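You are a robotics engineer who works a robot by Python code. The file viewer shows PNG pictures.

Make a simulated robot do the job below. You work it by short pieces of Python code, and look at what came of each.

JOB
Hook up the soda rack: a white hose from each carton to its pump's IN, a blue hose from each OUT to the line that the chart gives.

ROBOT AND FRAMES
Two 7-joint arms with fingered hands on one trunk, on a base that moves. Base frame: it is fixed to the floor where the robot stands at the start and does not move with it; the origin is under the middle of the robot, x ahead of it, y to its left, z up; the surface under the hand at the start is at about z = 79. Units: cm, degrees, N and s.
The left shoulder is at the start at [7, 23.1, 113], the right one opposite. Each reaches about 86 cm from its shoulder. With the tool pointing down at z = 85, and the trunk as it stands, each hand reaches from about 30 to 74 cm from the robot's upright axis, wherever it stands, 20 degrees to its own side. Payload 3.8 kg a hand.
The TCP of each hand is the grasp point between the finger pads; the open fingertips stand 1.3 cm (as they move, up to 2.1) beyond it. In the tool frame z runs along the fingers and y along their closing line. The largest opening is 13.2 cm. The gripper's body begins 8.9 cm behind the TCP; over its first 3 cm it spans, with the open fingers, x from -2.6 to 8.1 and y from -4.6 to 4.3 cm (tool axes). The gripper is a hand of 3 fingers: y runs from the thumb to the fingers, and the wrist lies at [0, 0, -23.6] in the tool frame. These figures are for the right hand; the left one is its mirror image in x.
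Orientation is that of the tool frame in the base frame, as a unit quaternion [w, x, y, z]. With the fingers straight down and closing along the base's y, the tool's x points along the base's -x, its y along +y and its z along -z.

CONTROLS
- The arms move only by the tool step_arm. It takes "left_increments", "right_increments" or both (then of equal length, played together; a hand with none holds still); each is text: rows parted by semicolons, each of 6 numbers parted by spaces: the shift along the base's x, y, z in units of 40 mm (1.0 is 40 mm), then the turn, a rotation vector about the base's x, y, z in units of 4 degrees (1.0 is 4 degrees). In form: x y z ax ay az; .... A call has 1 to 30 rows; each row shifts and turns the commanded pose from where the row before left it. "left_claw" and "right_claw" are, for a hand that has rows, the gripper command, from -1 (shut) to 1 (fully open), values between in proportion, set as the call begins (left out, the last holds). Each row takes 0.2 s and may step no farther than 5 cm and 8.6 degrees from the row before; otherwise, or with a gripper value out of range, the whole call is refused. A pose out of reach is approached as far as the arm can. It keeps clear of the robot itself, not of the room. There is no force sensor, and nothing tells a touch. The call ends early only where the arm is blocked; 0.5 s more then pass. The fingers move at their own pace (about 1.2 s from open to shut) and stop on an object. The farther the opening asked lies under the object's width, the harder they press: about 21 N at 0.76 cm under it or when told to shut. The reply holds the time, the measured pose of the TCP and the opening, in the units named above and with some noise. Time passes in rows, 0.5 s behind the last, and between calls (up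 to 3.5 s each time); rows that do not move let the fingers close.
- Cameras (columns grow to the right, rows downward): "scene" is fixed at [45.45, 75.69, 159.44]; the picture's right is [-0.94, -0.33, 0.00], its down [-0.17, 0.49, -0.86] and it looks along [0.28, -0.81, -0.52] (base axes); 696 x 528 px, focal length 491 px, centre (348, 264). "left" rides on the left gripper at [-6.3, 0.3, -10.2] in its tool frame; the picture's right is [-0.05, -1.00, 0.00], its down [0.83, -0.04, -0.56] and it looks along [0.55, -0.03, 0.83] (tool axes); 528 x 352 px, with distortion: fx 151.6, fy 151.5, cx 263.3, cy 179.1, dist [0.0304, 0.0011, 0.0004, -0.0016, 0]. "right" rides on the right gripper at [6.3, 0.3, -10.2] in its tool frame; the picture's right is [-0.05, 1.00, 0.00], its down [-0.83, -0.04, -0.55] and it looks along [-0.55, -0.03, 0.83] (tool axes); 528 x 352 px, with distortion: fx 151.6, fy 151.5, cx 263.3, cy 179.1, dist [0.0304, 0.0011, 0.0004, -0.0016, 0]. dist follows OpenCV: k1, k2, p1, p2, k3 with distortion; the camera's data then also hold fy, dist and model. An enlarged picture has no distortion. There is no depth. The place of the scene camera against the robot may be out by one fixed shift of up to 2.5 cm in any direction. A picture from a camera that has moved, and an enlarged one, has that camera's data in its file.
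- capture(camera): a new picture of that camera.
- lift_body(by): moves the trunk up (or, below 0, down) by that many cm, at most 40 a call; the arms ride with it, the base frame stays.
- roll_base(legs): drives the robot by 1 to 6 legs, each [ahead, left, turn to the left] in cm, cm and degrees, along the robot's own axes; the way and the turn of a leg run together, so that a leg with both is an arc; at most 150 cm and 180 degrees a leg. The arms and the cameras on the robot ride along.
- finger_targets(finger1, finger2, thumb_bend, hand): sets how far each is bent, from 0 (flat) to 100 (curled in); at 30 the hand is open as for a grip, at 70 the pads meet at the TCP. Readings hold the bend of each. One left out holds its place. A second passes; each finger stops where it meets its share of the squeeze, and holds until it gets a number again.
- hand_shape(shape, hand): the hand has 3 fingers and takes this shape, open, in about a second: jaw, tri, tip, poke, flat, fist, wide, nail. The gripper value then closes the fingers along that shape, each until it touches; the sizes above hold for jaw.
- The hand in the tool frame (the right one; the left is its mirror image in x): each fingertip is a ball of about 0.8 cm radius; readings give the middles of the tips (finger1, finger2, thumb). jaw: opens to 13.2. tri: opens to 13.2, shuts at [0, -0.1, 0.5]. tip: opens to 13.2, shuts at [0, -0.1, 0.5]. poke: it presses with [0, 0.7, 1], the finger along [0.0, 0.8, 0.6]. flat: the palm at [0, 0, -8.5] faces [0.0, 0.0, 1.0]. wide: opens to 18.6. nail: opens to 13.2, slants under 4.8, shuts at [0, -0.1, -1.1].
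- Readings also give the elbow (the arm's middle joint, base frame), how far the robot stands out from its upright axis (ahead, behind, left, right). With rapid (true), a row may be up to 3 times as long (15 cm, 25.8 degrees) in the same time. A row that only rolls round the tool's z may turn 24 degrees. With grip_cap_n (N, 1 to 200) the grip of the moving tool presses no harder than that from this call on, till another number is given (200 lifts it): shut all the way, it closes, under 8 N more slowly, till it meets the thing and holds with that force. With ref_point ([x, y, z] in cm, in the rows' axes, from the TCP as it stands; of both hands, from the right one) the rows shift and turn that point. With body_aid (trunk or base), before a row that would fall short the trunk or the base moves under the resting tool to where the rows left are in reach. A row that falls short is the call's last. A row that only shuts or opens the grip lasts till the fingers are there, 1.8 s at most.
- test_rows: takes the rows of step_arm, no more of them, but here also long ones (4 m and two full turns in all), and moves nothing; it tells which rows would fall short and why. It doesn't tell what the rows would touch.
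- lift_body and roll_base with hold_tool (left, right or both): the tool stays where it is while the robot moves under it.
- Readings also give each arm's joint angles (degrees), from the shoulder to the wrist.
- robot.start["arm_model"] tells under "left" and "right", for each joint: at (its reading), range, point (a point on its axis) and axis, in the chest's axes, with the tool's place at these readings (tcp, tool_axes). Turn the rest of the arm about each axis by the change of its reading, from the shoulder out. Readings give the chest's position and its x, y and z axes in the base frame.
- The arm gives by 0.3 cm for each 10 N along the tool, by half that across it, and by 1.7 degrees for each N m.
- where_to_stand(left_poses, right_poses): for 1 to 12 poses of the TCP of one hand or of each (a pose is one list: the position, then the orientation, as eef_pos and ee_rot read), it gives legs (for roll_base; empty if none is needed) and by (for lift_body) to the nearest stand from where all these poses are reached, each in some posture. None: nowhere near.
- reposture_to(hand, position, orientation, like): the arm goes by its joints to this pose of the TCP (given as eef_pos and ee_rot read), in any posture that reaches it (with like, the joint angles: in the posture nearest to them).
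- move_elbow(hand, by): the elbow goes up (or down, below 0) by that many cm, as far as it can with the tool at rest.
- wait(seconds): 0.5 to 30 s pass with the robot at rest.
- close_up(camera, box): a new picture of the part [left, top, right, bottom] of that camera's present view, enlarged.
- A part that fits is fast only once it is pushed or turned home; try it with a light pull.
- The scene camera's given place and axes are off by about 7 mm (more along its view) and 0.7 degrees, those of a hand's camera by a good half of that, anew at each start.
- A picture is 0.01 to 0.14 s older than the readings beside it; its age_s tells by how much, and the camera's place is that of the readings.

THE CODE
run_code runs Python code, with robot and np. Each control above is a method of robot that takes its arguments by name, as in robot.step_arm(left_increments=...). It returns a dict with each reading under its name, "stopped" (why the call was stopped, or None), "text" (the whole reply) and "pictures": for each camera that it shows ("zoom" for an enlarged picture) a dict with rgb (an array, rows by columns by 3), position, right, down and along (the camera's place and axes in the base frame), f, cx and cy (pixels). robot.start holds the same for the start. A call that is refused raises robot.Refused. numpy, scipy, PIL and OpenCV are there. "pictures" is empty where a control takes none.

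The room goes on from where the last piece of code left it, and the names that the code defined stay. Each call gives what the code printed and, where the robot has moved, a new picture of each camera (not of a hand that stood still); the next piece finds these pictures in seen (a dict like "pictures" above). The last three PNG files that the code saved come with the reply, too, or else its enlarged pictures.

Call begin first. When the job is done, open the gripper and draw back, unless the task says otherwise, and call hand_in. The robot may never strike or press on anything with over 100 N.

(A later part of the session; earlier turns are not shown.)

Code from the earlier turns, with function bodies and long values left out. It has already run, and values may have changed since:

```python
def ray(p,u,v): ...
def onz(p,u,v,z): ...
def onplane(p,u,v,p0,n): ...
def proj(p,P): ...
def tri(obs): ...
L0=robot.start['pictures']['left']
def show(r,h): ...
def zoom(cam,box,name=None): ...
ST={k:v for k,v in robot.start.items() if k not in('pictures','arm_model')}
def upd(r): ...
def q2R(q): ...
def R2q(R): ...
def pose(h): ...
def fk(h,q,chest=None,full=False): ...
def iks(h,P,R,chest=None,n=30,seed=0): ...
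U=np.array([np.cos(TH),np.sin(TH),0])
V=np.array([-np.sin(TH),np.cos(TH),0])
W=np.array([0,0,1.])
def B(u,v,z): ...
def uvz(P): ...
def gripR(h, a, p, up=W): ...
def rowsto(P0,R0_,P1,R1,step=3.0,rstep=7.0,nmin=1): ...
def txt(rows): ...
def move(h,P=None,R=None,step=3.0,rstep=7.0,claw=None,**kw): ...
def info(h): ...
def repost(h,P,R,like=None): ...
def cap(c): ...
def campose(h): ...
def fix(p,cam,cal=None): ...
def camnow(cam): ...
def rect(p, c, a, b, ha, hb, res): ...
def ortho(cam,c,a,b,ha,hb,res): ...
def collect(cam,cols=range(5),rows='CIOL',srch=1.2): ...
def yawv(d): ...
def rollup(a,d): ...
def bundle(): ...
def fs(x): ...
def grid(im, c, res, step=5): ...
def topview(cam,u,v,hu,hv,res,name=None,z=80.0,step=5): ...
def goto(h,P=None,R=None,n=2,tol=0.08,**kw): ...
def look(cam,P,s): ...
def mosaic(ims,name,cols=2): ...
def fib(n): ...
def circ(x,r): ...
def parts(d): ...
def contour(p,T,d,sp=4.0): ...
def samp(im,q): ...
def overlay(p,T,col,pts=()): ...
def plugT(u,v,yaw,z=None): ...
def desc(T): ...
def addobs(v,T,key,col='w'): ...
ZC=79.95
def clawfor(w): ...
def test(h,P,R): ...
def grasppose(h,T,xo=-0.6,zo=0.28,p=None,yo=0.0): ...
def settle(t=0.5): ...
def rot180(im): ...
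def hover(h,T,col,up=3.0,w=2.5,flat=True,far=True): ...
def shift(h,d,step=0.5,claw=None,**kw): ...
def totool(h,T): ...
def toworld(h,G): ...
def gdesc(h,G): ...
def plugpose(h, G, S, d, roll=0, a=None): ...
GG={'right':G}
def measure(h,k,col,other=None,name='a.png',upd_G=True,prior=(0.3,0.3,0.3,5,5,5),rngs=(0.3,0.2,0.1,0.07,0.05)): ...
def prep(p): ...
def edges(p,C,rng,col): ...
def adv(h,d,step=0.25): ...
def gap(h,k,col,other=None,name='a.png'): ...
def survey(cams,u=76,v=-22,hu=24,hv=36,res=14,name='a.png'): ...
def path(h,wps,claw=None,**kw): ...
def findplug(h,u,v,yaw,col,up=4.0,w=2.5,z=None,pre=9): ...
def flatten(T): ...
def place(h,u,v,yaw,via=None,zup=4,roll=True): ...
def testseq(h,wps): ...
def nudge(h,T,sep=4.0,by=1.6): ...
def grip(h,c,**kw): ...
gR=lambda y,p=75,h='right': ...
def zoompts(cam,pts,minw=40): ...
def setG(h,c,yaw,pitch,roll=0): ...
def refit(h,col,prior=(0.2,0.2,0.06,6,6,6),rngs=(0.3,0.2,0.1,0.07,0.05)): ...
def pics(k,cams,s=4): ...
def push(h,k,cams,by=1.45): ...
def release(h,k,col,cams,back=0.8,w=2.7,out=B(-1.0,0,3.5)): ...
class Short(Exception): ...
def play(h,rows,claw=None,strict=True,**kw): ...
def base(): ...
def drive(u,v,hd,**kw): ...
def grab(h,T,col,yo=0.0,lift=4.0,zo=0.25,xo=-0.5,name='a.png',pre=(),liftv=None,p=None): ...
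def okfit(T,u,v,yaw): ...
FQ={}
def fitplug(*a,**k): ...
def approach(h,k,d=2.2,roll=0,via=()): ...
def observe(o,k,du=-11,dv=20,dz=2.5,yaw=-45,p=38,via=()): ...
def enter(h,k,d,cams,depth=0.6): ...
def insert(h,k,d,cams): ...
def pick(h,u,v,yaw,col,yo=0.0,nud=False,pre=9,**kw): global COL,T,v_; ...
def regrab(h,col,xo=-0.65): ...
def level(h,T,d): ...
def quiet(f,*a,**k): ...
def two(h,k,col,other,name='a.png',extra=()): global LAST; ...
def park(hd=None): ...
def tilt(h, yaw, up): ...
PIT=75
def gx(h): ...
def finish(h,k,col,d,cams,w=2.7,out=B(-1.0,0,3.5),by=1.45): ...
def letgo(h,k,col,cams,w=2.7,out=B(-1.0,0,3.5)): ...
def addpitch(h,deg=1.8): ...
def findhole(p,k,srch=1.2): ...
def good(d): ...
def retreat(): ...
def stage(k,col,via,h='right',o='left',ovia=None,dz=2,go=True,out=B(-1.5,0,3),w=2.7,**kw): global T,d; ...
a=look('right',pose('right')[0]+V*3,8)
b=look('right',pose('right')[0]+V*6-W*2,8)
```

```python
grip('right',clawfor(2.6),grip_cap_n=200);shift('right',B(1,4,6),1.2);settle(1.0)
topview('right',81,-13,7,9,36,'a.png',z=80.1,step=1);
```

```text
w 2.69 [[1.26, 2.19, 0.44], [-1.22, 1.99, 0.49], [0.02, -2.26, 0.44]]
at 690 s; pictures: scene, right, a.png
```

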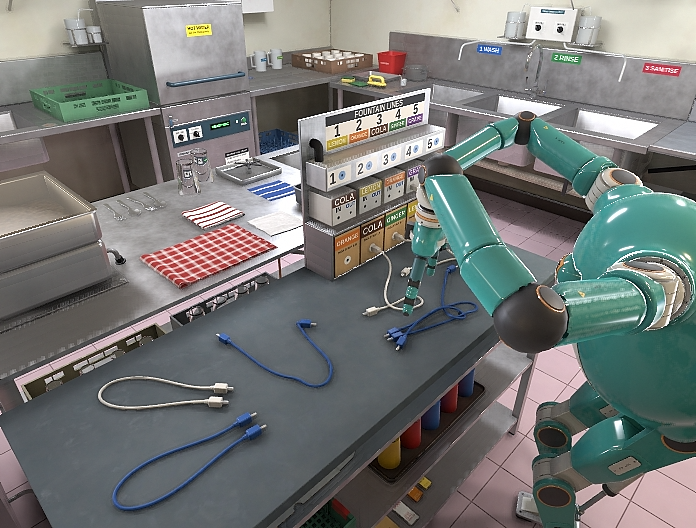

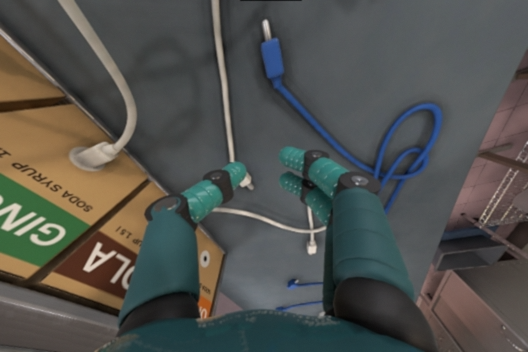

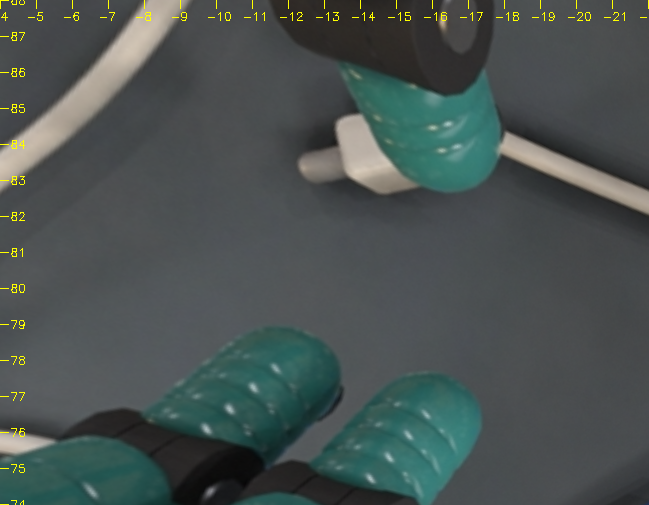

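```python
ok=pick('right',83.9,-15.2,102,'w',pre=7,name='c.png')
if ok and gx('right')>0.6:
    addpitch('right',2.5)
    stage('I1','w',[(B(83,-14,93),gR(70),1.5),(B(87,-12,100),gR(7),1.5)])
```

```text
right uvz [ 84.01 -16.11  84.52] z [-0.05  0.25 -0.97] w 2.62 q [109.7, 66.9, -94.3, 86.9, 110.4, -61.4, -130.0] elb [ 71.41 -46.81 116.14]
fit n [120] med err 0.004 inl 1.00 dx [ 0.01  0.02  0.16 -0.03  1.45  0.02]
c [ 83.88 -15.19  80.11] yaw 102.0 pitch -1.4 roll -0.0
w 1.25 [[1.23, 1.31, 0.53], [-1.17, 1.45, 0.49], [0.07, -1.28, 0.29]]
fit n [33] med err 0.007 inl 0.82 dx [ -0.7    0.11   0.    -2.6  -26.45  -3.39]
w 1.23 grip c [ 0.18  0.2  -0.28] yaw -10.6 pitch 29.4 roll -1.6
at 699 s; pictures: scene, right, a.png, c.png
```

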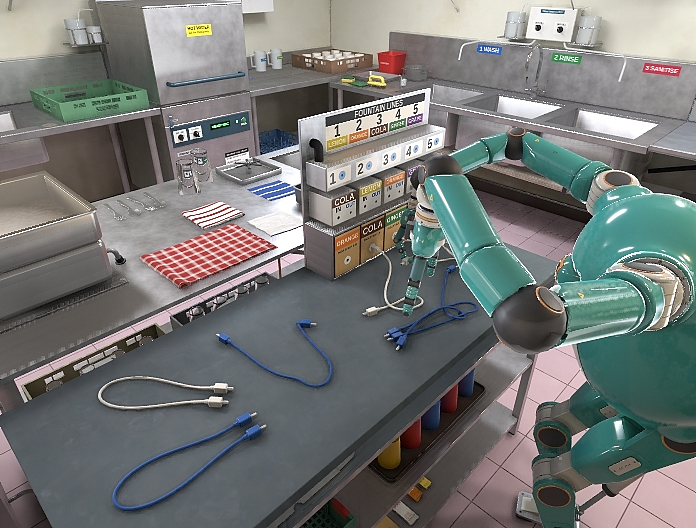

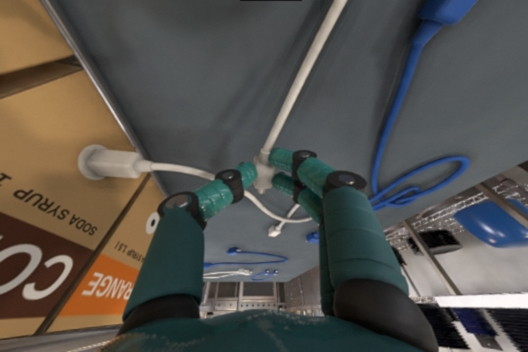

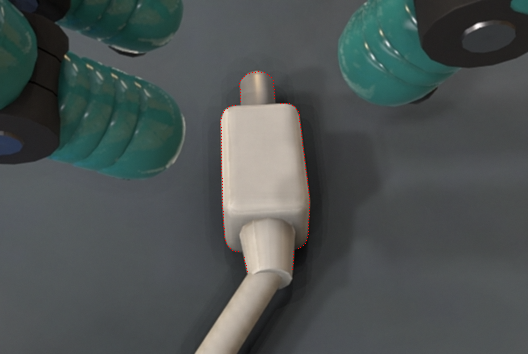

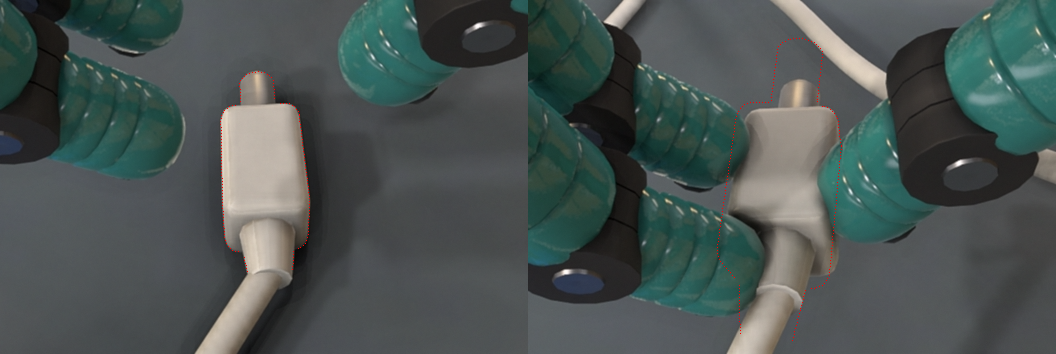

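```python
def inhand(h,col):
    s=1 if h=='right' else -1;setG(h,(0.8,0.1*s,-0.3),-7.5*s,1,-2.5*s);v=look(h,toworld(h,GG[h])[0],4.5);c=[]
    for cx,yw,cy in ((0.8,-7.5,0.1),(0.55,-7.5,0.1),(1.0,-7.5,0.1),(0.4,-1,-0.05),(0.8,-8,-0.1)):
        setG(h,(cx,cy*s,-0.3),yw*s,1,-2.5*s)
        Ti=quiet(fitplug,[v],toworld(h,GG[h]),col,rngs=(0.25,0.2,0.12,0.08,0.05),prior=(0.3,0.3,0.05,3,3,4));c.append((FQ['inl']*FQ['n'],FQ['inl'],Ti))
    _,FQ['inl'],Ti=max(c,key=lambda x:x[0]);GG[h]=totool(h,Ti);print('w',ST[h+'_gripper_width'],'grip',gdesc(h,GG[h]),FQ['inl'])
    return rot180(overlay(v,Ti,col))
def grab(h,T,col,yo=0.0,lift=4.0,zo=0.25,xo=-0.6,name='c.png',pre=(),liftv=None,p=None):
    P,R=grasppose(h,T,yo=yo,zo=zo,xo=xo,p=p)
    path(h,[(P+T[1][:,2]*2.0,R,1.0),(P,R,0.5)]);settle()
    grip(h,-1);settle();shift(h,W*lift if liftv is None else liftv,0.8);settle(1.0)
    mosaic(list(pre)+[inhand(h,col)],name,cols=2)
mosaic([inhand('right','w')],'c.png')
if gx('right')>0.6 and FQ['inl']>0.85:
    addpitch('right',2.5)
    stage('I1','w',[(B(83,-14,93),gR(70),1.5),(B(87,-12,100),gR(7),1.5)])
```

```text
w 1.23 grip c [ 0.59  0.08 -0.53] yaw -7.4 pitch -0.4 roll -4.4 1.0
at 699 s; pictures: c.png
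```

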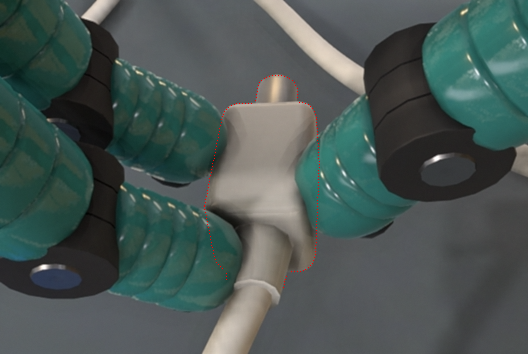

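```python
def flatten(T):
    a=uvz(T[1][:,0]);c=T[0];
    return plugT(*uvz(c)[:2],np.degrees(np.arctan2(a[1],a[0])),min(c[2],(c[2]+ZC)/2))
grab.__defaults__=(0.0,4.0,0.2,-0.6,'c.png',(),None,None)
regrab('right','w',xo=-0.6)
def gz(h):
    R=gripR(h,U,PIT);return uvz(R@GG[h][0]-R[:,2]*0.47)[2]
def gripok(h): return 0.6<gx(h)<1.15 and gz(h)>-0.47 and FQ['inl']>0.85
if gripok('right'):
    addpitch('right',2.5)
    stage('I1','w',[(B(83,-14,93),gR(70),1.5),(B(87,-12,100),gR(7),1.5)])
```

```text
w 2.76 [[1.12, 2.09, 0.51], [-1.23, 2.1, 0.51], [-0.03, -2.14, 0.4]]
fit n [116] med err 0.004 inl 1.00 dx [-0.13 -0.33  0.1  -0.01  1.46  5.75]
c [ 84.12 -15.32  80.05] yaw 100.4 pitch -1.5 roll 0.1
w 1.51 [[1.18, 1.38, 0.36], [-1.18, 1.38, 0.52], [-0.01, -1.38, 0.34]]
w 1.43 grip c [ 0.54  0.   -0.23] yaw -3.3 pitch -0.1 roll -0.8 1.0
at 710 s; pictures: scene, a.png, c.png
```

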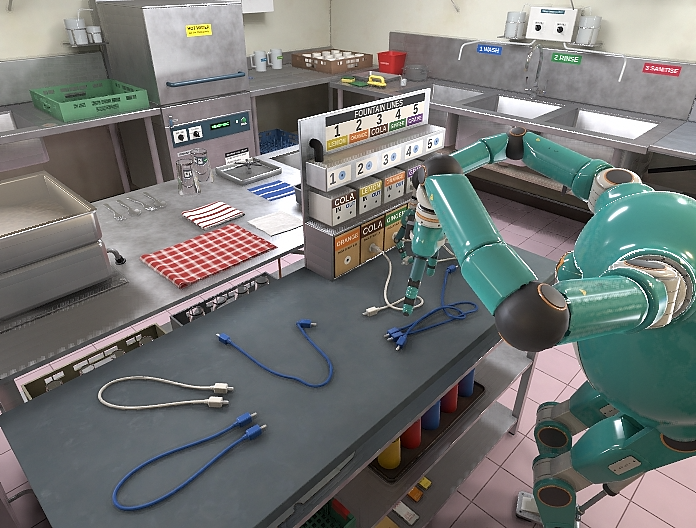

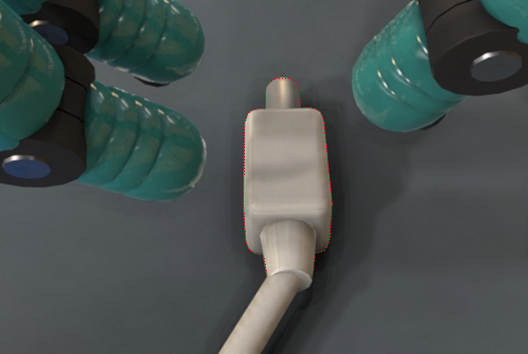

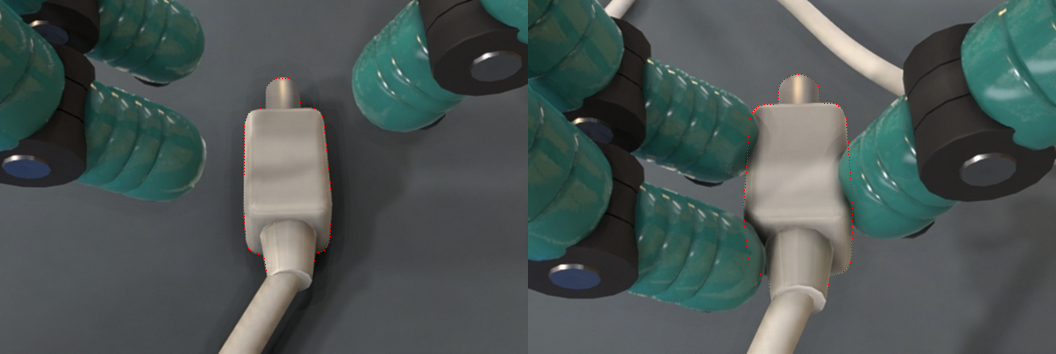

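```python
path('right',[(B(83,-14,93),gR(70),1.5),(B(84,-12,100),gR(7),1.5)]);settle(2.0)
mosaic([inhand('right','w')],'c.png')
if gx('right')>0.5 and FQ['inl']>0.85:
    addpitch('right',2.0)
    stage('I1','w',[])
```

```text
w 1.28 grip c [ 0.7   0.02 -0.17] yaw -7.0 pitch 5.1 roll -2.5 0.94
right uvz [ 92.49 -11.56  99.21] z [ 0.14  0.02 -0.99] w 1.27 q [129.3, 49.1, -100.6, 56.0, 110.4, -82.9, -41.1] elb [ 70.13 -35.04 122.05]
left uvz [ 87.49   8.45 100.28] z [ 0.56 -0.55 -0.62] w 13.19 q [100.4, 41.0, -48.3, 57.5, 103.6, -62.2, -129.2] elb [ 45.36  23.67 108.35]
right hole [-0.   -0.19  0.02]; left hole [0.   0.01 0.05]; mono [ 2.37 -0.09  0.07] 0.96 49
   0 0.95 128 [ 2.26 -0.09  0.13]
   -0.2 0.8 74 [ 2.55 -0.09 -0.1 ]
   0.2 0.97 127 [ 2.27 -0.09  0.13]
   -0.4 0.79 62 [ 2.69 -0.07 -0.23]
grip c [ 0.71 -0.16 -0.32] yaw -7.1 pitch 6.6 roll -2.9 | world c [ 93.23 -11.65  98.32] yaw 0.0 pitch -0.4 roll -3.5
hole-tip [ 2.27 -0.09  0.13]
asked [ 2.87 -0.09  0.13] got [ 2.82 -0.1   0.14]
push 1.45 got [0.65 0.07 0.08]
pull got 0.03
w 2.82 [[1.28, 2.16, 0.48], [-1.22, 2.14, 0.56], [-0.02, -2.35, 0.4]]
right gap [-0.06 -0.01 -0.06] 0.99 98
left gap [-0.12  0.    0.01] 0.98 98
DONE I1 True
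at 733 s; pictures: scene, right, left, c.png, b.png, a.png
```

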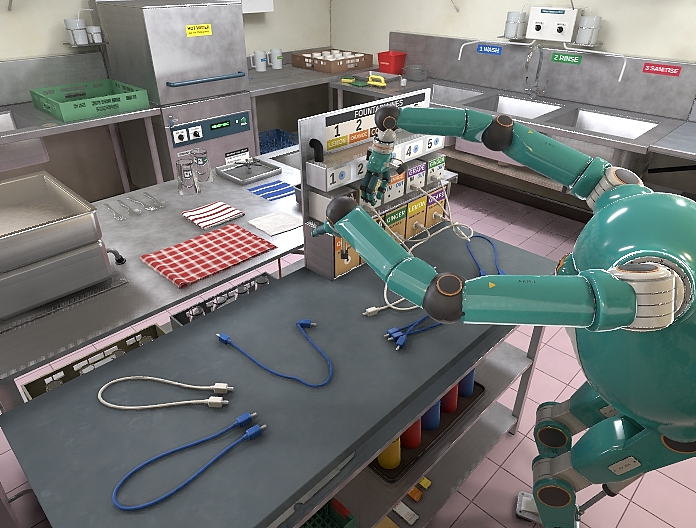

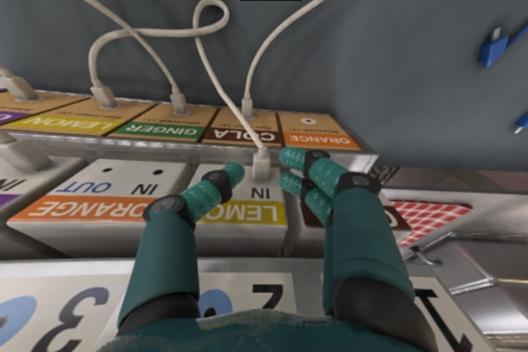

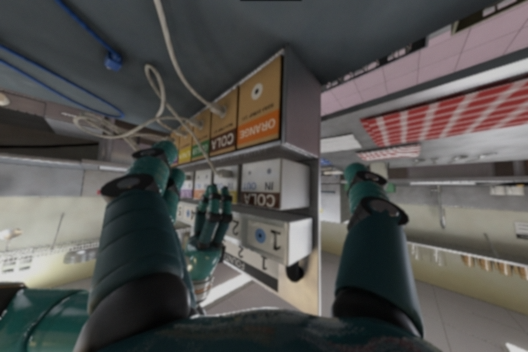

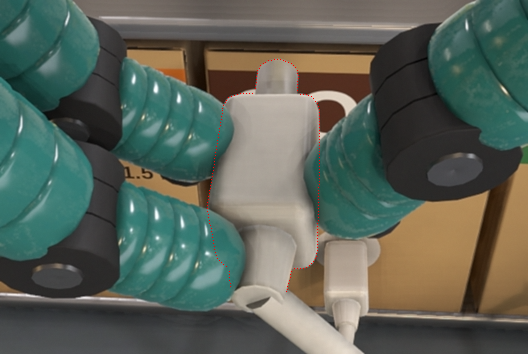

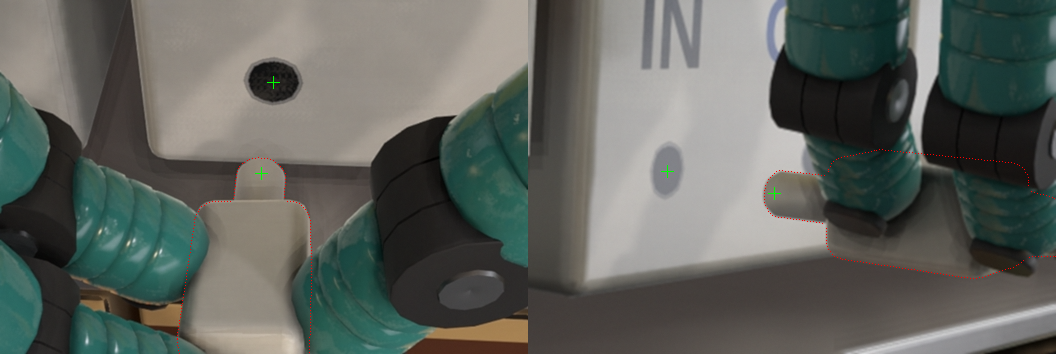

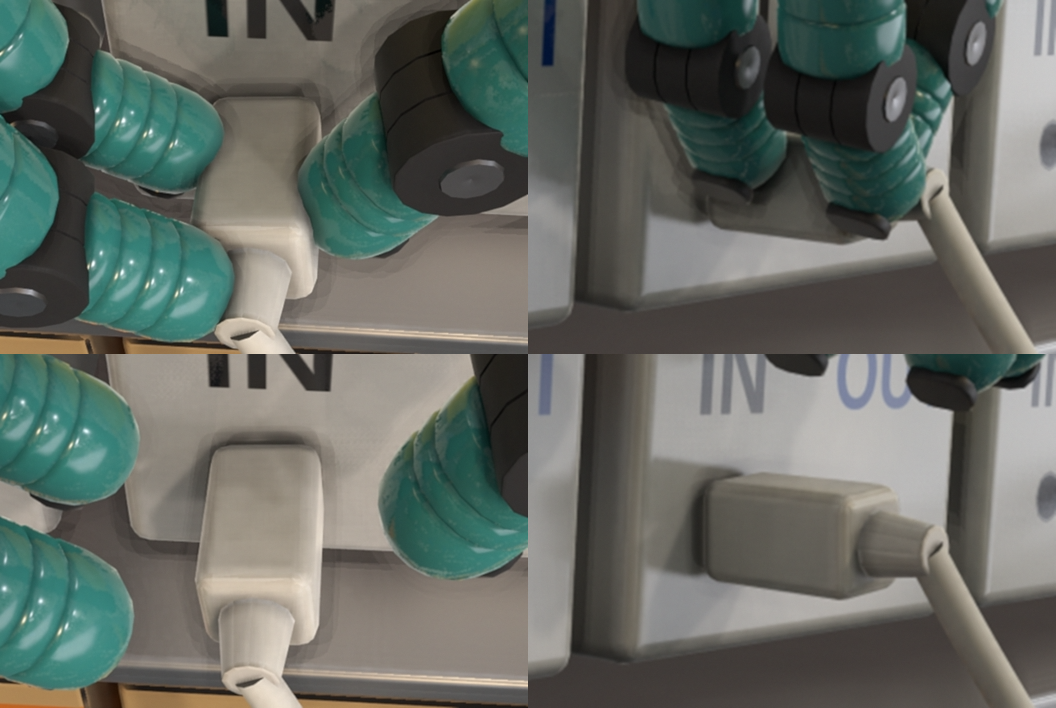

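```python
for uv in [(168,122),(100,128),(50,100),(30,60),(10,30),(150,160)]: print(uv,uvz(onz(L0,*uv,0)),uvz(onz(L0,*uv,80)))
retreat();park();drive(23.3,48,22)
move('right',B(78,50,98),gR(-100,85),claw=clawfor(2.5));settle();info('right')
topview('right',80,52,10,12,26,'a.png',z=80.1);
```

```text
(168, 122) [-34.65  71.22   0.  ] [ 4.47 38.24 80.  ]
(100, 128) [-68.34 121.48   0.  ] [-10.14  60.02  80.  ]
(50, 100) [-61.17 152.39   0.  ] [-7.03 73.42 80.  ]
(30, 60) [-36.63 157.93   0.  ] [ 3.61 75.82 80.  ]
(10, 30) [-23.36 163.49   0.  ] [ 9.36 78.22 80.  ]
(150, 160) [-82.02  80.96   0.  ] [-16.06  42.46  80.  ]
base [23.2 48.  22.1]
right uvz [77.97 50.11 97.87] z [-0.02 -0.09 -1.  ] w 2.58 q [143.2, 63.6, -113.1, 95.8, 119.7, -80.4, 82.9] elb [ 67.54  24.82 127.33]
at 753 s; pictures: scene, right, left, a.png
```

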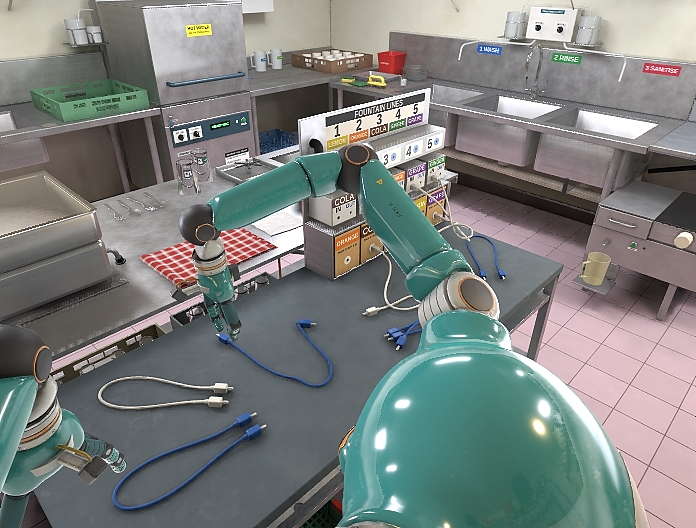

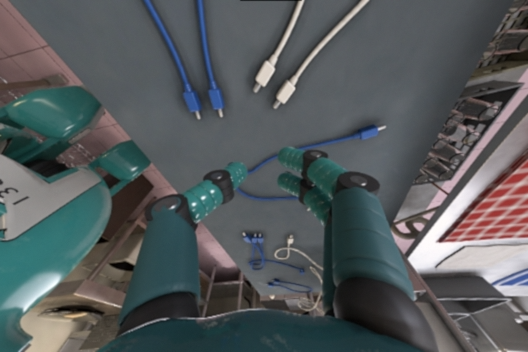

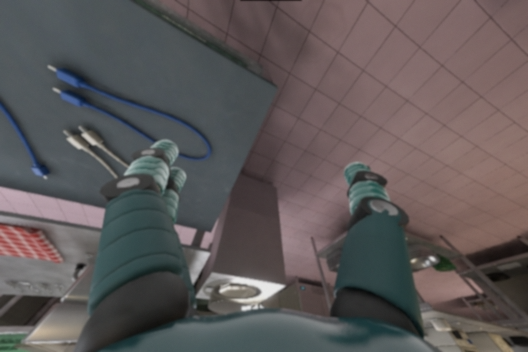

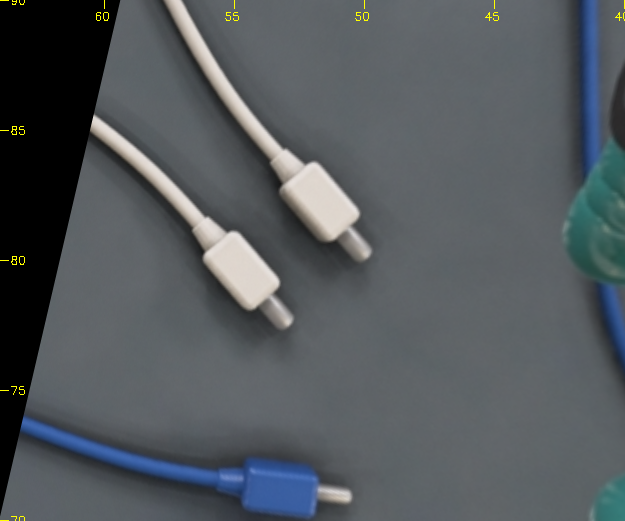

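```python
ok=pick('right',82.2,51.7,-142,'w',yo=0.12)
if ok and 0.45<gx('right')<1.15 and gz('right')>-0.47:
    wp=[(B(84,54,100),gR(-100),1.5),(B(86,56,118),tilt('right',-40,15),1.5),(B(86,56,136),tilt('right',0,30),1.5)]
    t=testseq('right',[(a,b) for a,b,c in wp]);print(t)
    if 'every' in t: path('right',wp);settle(1.5);mosaic([inhand('right','w')],'b.png')
```

```text
right uvz [82.85 52.21 84.87] z [-0.2  -0.16 -0.97] w 2.58 q [125.7, 46.2, -118.5, 68.1, 127.4, -78.6, 108.8] elb [ 70.72  33.84 118.94]
fit n [123] med err 0.003 inl 1.00 dx [ 0.21 -0.05  0.01  0.34  0.68  2.86]
c [82.   51.61 79.96] yaw -139.1 pitch -0.7 roll 0.4
w 1.47 [[1.17, 1.5, 0.4], [-1.18, 1.39, 0.51], [-0.02, -1.35, 0.27]]
w 1.52 grip c [ 0.4  -0.04 -0.28] yaw -1.6 pitch 0.2 roll -2.1 1.0
at 763 s; pictures: scene, right, a.png, c.png
```

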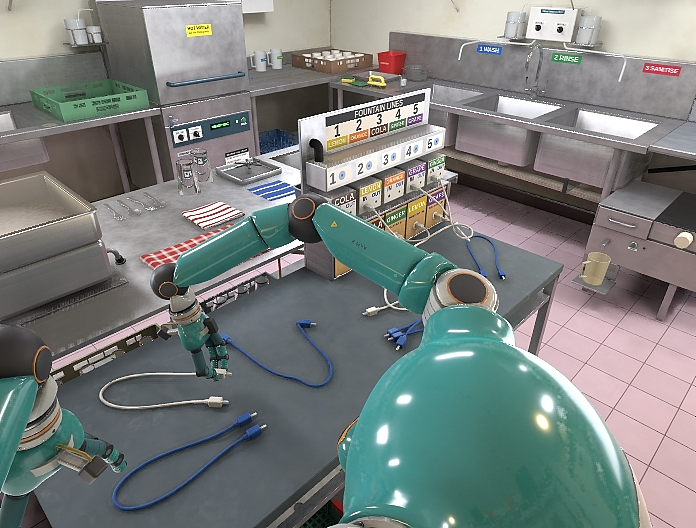

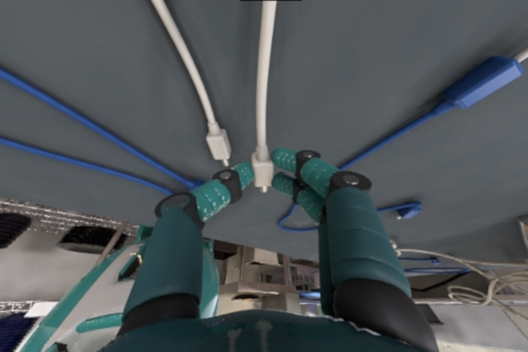

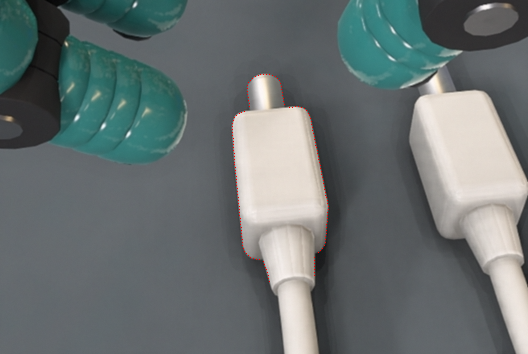

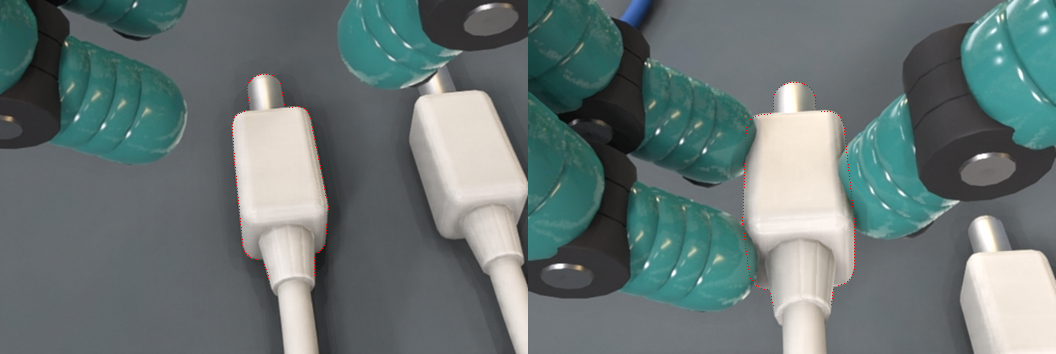

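```python
def grab(h,T,col,yo=0.0,lift=4.0,zo=0.22,xo=-0.62,name='c.png',pre=(),liftv=None,p=None):
    P,R=grasppose(h,T,yo=yo,zo=zo,xo=xo,p=p);G=(R.T@(T[0]-P),R.T@T[1])
    path(h,[(P+T[1][:,2]*2.0,R,1.0),(P,R,0.5)]);settle()
    Tw=toworld(h,G);v=look(h,Tw[0],4.5)
    Tf=quiet(fitplug,[v],Tw,col,rngs=(0.4,0.3,0.2,0.1,0.07,0.05),prior=(0.4,0.4,0.15,3,3,5));e=Tw[1].T@(Tf[0]-Tw[0]);print('at grasp err',e,FQ['inl'],FQ['n'])
    if FQ['inl']>0.85 and FQ['n']>60 and np.abs(e).max()<0.6:
        cz=e[2] if e[2]<-0.08 else 0;cx=e[0] if abs(e[0])>0.06 else 0
        if cx or cz: shift(h,Tw[1][:,0]*cx+Tw[1][:,2]*cz,0.3)
    grip(h,-1);settle();shift(h,W*lift if liftv is None else liftv,0.8);settle(1.0)
    mosaic(list(pre)+[inhand(h,col)],name,cols=2)
regrab('right','w',xo=-0.62)
if gripok('right'):
    wp=[(B(84,54,100),gR(-100),1.5),(B(86,56,118),tilt('right',-40,15),1.5),(B(86,56,136),tilt('right',0,30),1.5)]
    t=testseq('right',[(a,b) for a,b,c in wp]);print(t)
    if 'every' in t: path('right',wp);settle(1.5);mosaic([inhand('right','w')],'a.png')
```

```text
w 2.49 [[1.23, 1.92, 0.51], [-1.2, 2.01, 0.55], [-0.08, -2.11, 0.35]]
fit n [119] med err 0.003 inl 1.00 dx [-0.05 -0.05 -0.    0.03  1.24  0.46]
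c [82.31 51.55 79.95] yaw -140.5 pitch -1.2 roll 0.0
at grasp err [-0.06 -0.04 -0.24] 1.0 104
w 1.41 [[1.22, 1.1, 0.35], [-1.2, 1.42, 0.33], [-0.08, -1.46, 0.3]]
w 1.34 grip c [ 0.86  0.08 -0.29] yaw -3.8 pitch 0.7 roll -2.7 0.97
every row is in reach
w 1.33 grip c [ 0.91  0.02 -0.31] yaw -3.7 pitch 2.0 roll -3.1 0.96
at 784 s; pictures: scene, right, c.png, a.png
```

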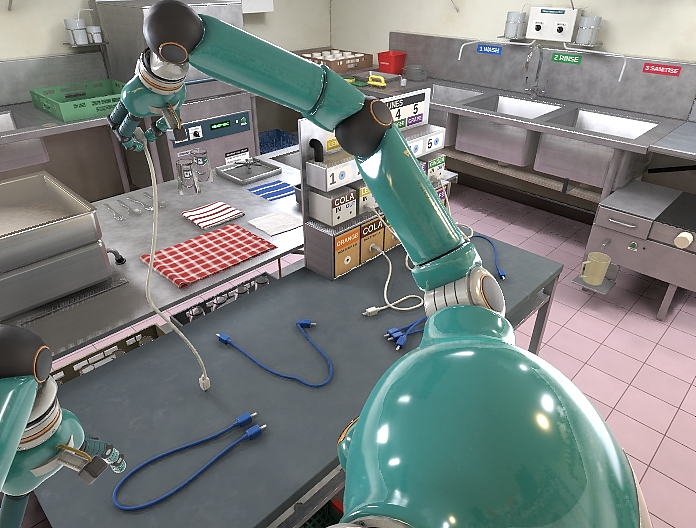

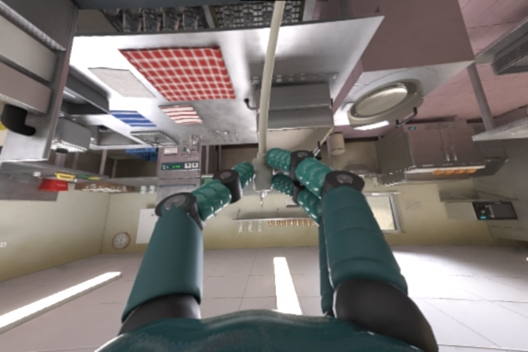

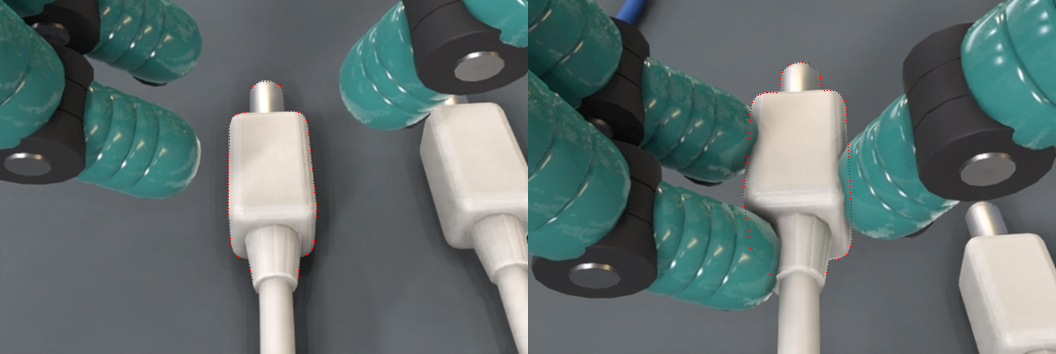

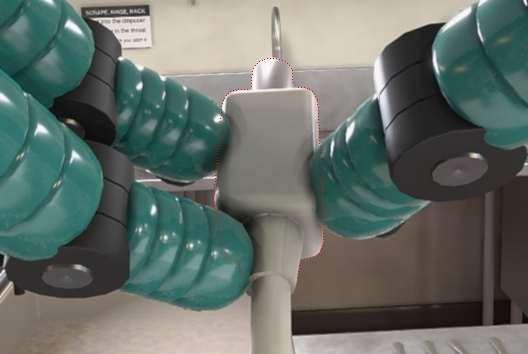

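```python
shift('right',B(0,0,6),1.5);drive(23.3,10,24);settle(2.0);info('right');info('left')
wp=[(B(92,18,138),tilt('right',0,35),1.2),(B(88,12,122),tilt('right',0,20),1.2),(B(85,2,104),gR(0),1.2),(B(86,-2.5,89),gR(4),1.2)]
print(testseq('right',[(a,b) for a,b,c in wp]))
path('right',wp);settle(1.0);mosaic([inhand('right','w')],'c.png')
if gripok('right'):
    addpitch('right',1.5)
    stage('C0','w',[],dz=5,ovia=[(B(70,38,102),gR(-20,60,'left'),3)],out=B(-1,0,3.5))
```

```text
base [24.2 10.2 24.6]
right uvz [ 86.38  20.2  141.86] z [ 0.7   0.03 -0.71] w 1.33 q [165.0, 38.9, -97.2, 36.8, 91.1, -100.2, -44.1] elb [ 58.27   0.16 138.81]
left uvz [ 53.92  50.42 104.94] z [ 0.08  0.03 -1.  ] w 13.19 q [105.5, 81.3, -50.7, 115.7, 106.7, -104.7, -27.1] elb [ 28.58  65.66 118.79]
every row is in reach
w 1.31 grip c [ 1.    0.01 -0.29] yaw -4.2 pitch 3.3 roll -3.3 0.95
right uvz [91.03 -2.91 84.79] z [ 0.18  0.02 -0.98] w 1.31 q [117.8, 85.1, -110.3, 95.8, 95.7, -59.3, -36.2] elb [ 67.98 -24.09 119.33]
left uvz [85.98 17.17 88.77] z [ 0.56 -0.55 -0.62] w 13.19 q [91.5, 24.5, -59.1, 77.0, 71.4, -44.2, -93.6] elb [ 49.01  48.2  101.38]
right hole [-0.    0.01  0.07]; left hole [-0.   -0.03  0.11]; mono [ 2.07 -0.09  0.  ] 0.82 56
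   0 0.94 126 [ 2.11 -0.08 -0.05]
   -0.2 0.94 126 [ 2.11 -0.08 -0.05]
   0.2 0.72 106 [ 2.05 -0.09 -0.07]
   -0.4 0.75 68 [ 2.41 -0.09 -0.28]
grip c [ 1.    0.07 -0.3 ] yaw -4.2 pitch 4.2 roll -3.5 | world c [92.08 -2.76 83.95] yaw 0.0 pitch -0.3 roll -3.4
hole-tip [ 2.11 -0.08 -0.05]
asked [ 2.71 -0.08 -0.05] got [ 2.52 -0.05 -0.17]
push 1.45 got [ 1.05 -0.04  0.06]
pull got -0.05
w 2.91 [[1.21, 2.17, 0.54], [-1.2, 2.16, 0.45], [0.02, -2.19, 0.41]]
right gap [ 0.24  0.13 -0.26] 0.93 96
left gap [-0.04 -0.    0.07] 0.99 95
DONE C0 True
at 826 s; pictures: scene, right, left, c.png, b.png, a.png
```

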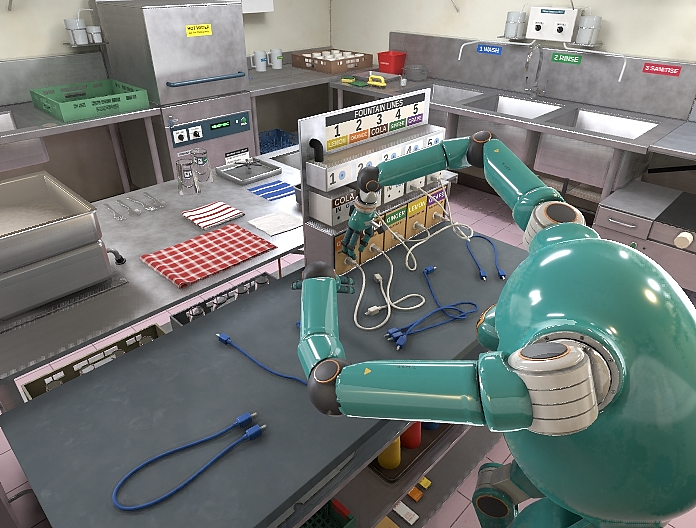

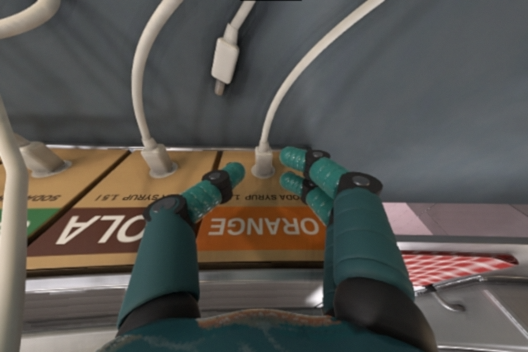

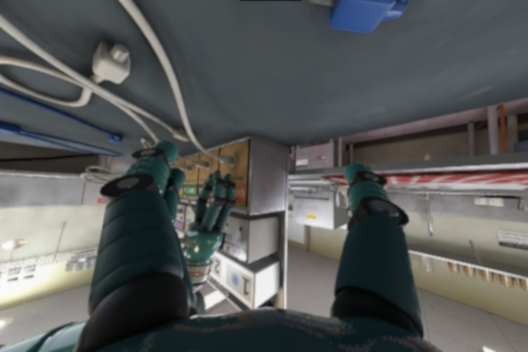

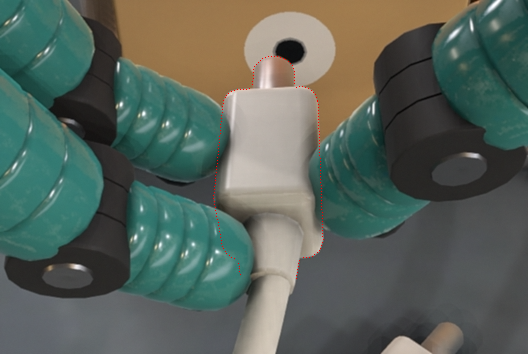

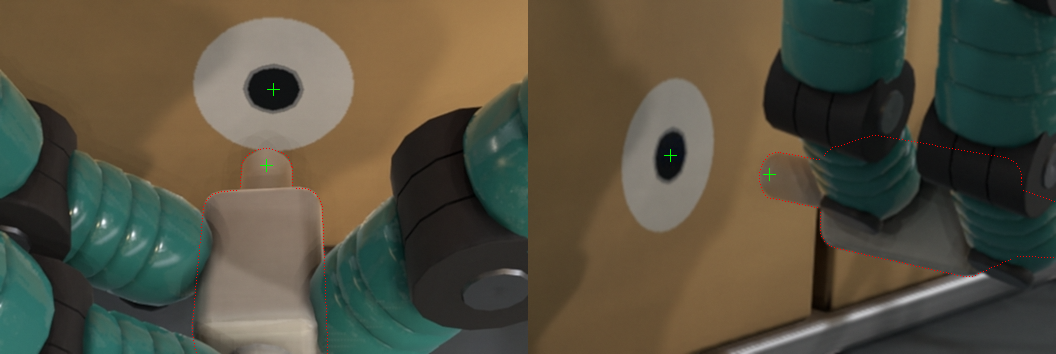

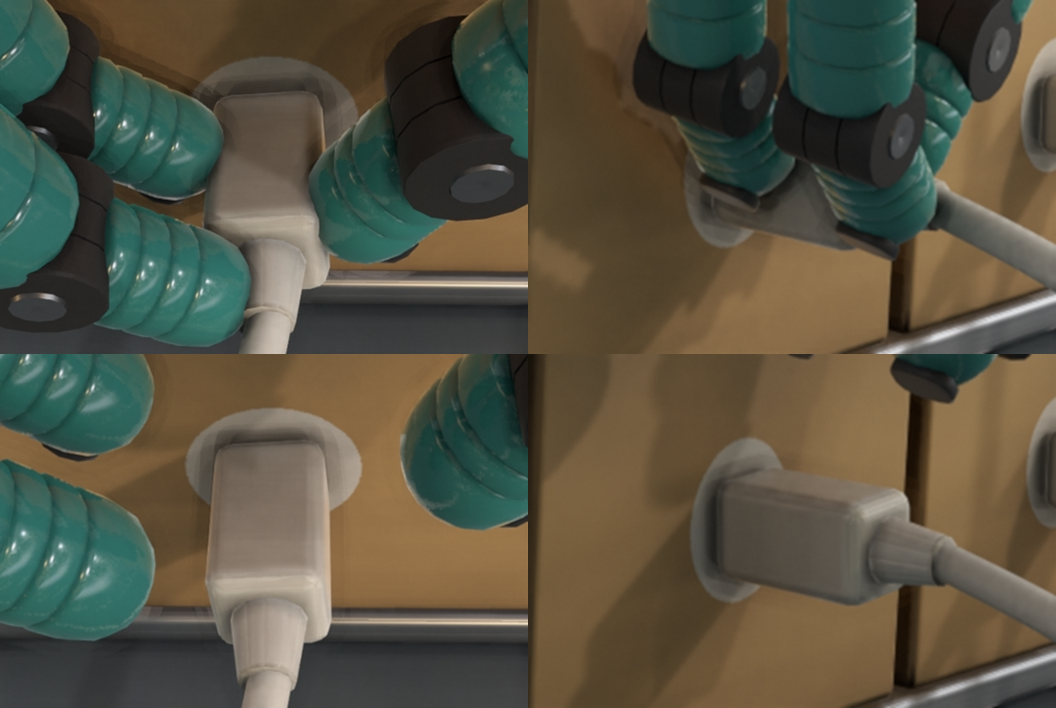

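```python
shift('left',B(-2,2,6),2.0);retreat()
move('right',B(74,0,99),gR(0,90),claw=1);settle()
topview('right',81,0,17,22,20,'a.png',z=80.1);
```

```text
at 834 s; pictures: scene, right, left, a.png
```

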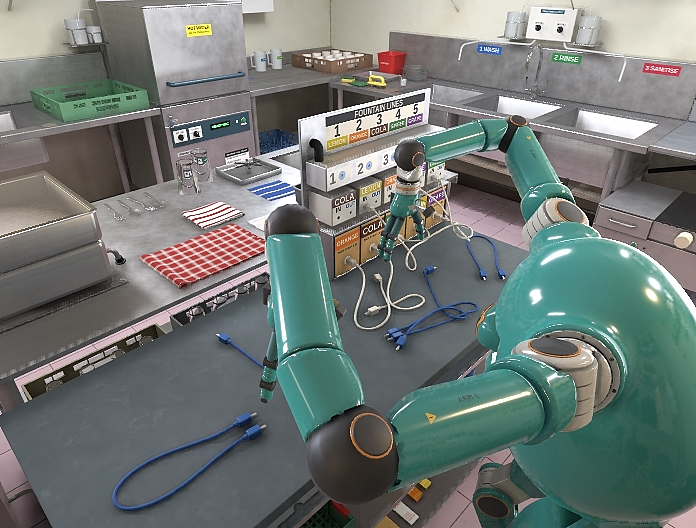

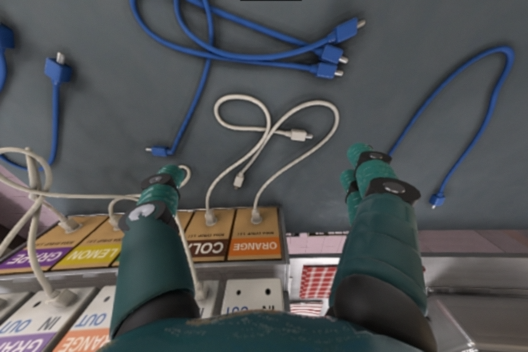

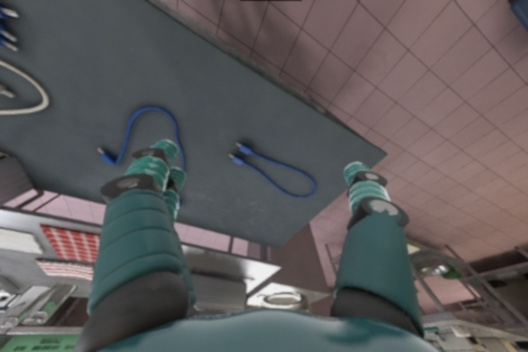

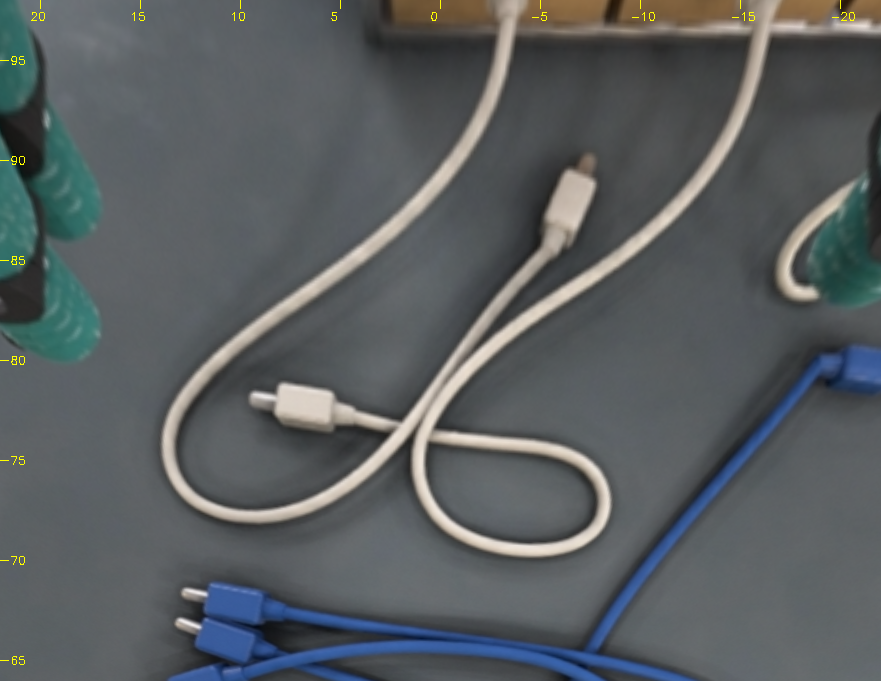

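```python
ok=pick('right',87.7,-6.5,-21,'w',pre=7,yo=0.1)
if ok and gripok('right'):
    addpitch('right',2.5)
    stage('I2','w',[(B(83,-8,93),gR(-15),1.5),(B(82,-16,102),gR(0),1.5),(B(86,-22.7,101),gR(5),1.5)],ovia=[(B(68,22,106),gR(-25,55,'left'),3)])
```

```text
right uvz [86.71 -6.36 84.72] z [ 0.24 -0.09 -0.97] w 2.51 q [116.6, 90.9, -110.3, 109.4, 82.5, -63.8, 0.8] elb [ 66.09 -26.66 119.93]
fit n [119] med err 0.004 inl 1.00 dx [-0.11 -0.12  0.01 -0.03  1.33 -3.03]
c [87.55 -6.57 79.96] yaw -24.0 pitch -1.3 roll -0.1
at grasp err [-0.06 -0.09  0.05] 0.99 102
w 1.11 [[1.21, 1.28, 0.47], [-1.24, 1.29, 0.46], [-0.01, -1.4, 0.37]]
w 1.07 grip c [ 0.88 -0.08 -0.31] yaw -9.7 pitch 0.1 roll -1.4 0.97
right uvz [ 92.13 -22.89  99.18] z [ 0.22  0.04 -0.98] w 1.07 q [129.5, 109.0, -106.4, 84.9, 101.9, -78.8, -74.3] elb [ 58.55 -33.53 120.8 ]
left uvz [ 87.48  -2.91 100.33] z [ 0.55 -0.56 -0.62] w 13.19 q [115.0, -1.4, -59.4, 51.9, 71.7, -47.9, -82.1] elb [ 53.67  31.33 110.64]
right hole [-0.    0.   -0.06]; left hole [ 0.    0.02 -0.05]; mono [ 2.61 -0.04 -0.02] 0.96 47
   0 0.96 125 [ 2.47 -0.04  0.04]
   -0.2 0.8 69 [ 2.88 -0.02 -0.24]
   0.2 0.96 125 [ 2.47 -0.04  0.04]
   -0.4 0.74 66 [ 2.91 -0.02 -0.25]
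grip c [ 0.84  0.08 -0.45] yaw -10.2 pitch 3.5 roll -2.0 | world c [ 93.03 -22.65  98.27] yaw -0.8 pitch 1.2 roll -2.4
hole-tip [ 2.47 -0.04  0.04]
asked [ 3.07 -0.04  0.04] got [ 2.93 -0.11  0.02]
push 1.45 got [1.08 0.03 0.08]
pull got -0.12
w 2.8 [[1.17, 2.21, 0.54], [-1.16, 2.25, 0.46], [0.0, -2.28, 0.42]]
right gap [-0.06  0.08  0.01] 1.0 96
left gap [-0.09  0.    0.09] 0.98 99
DONE I2 True
at 867 s; pictures: scene, right, left, c.png, b.png, a.png
```

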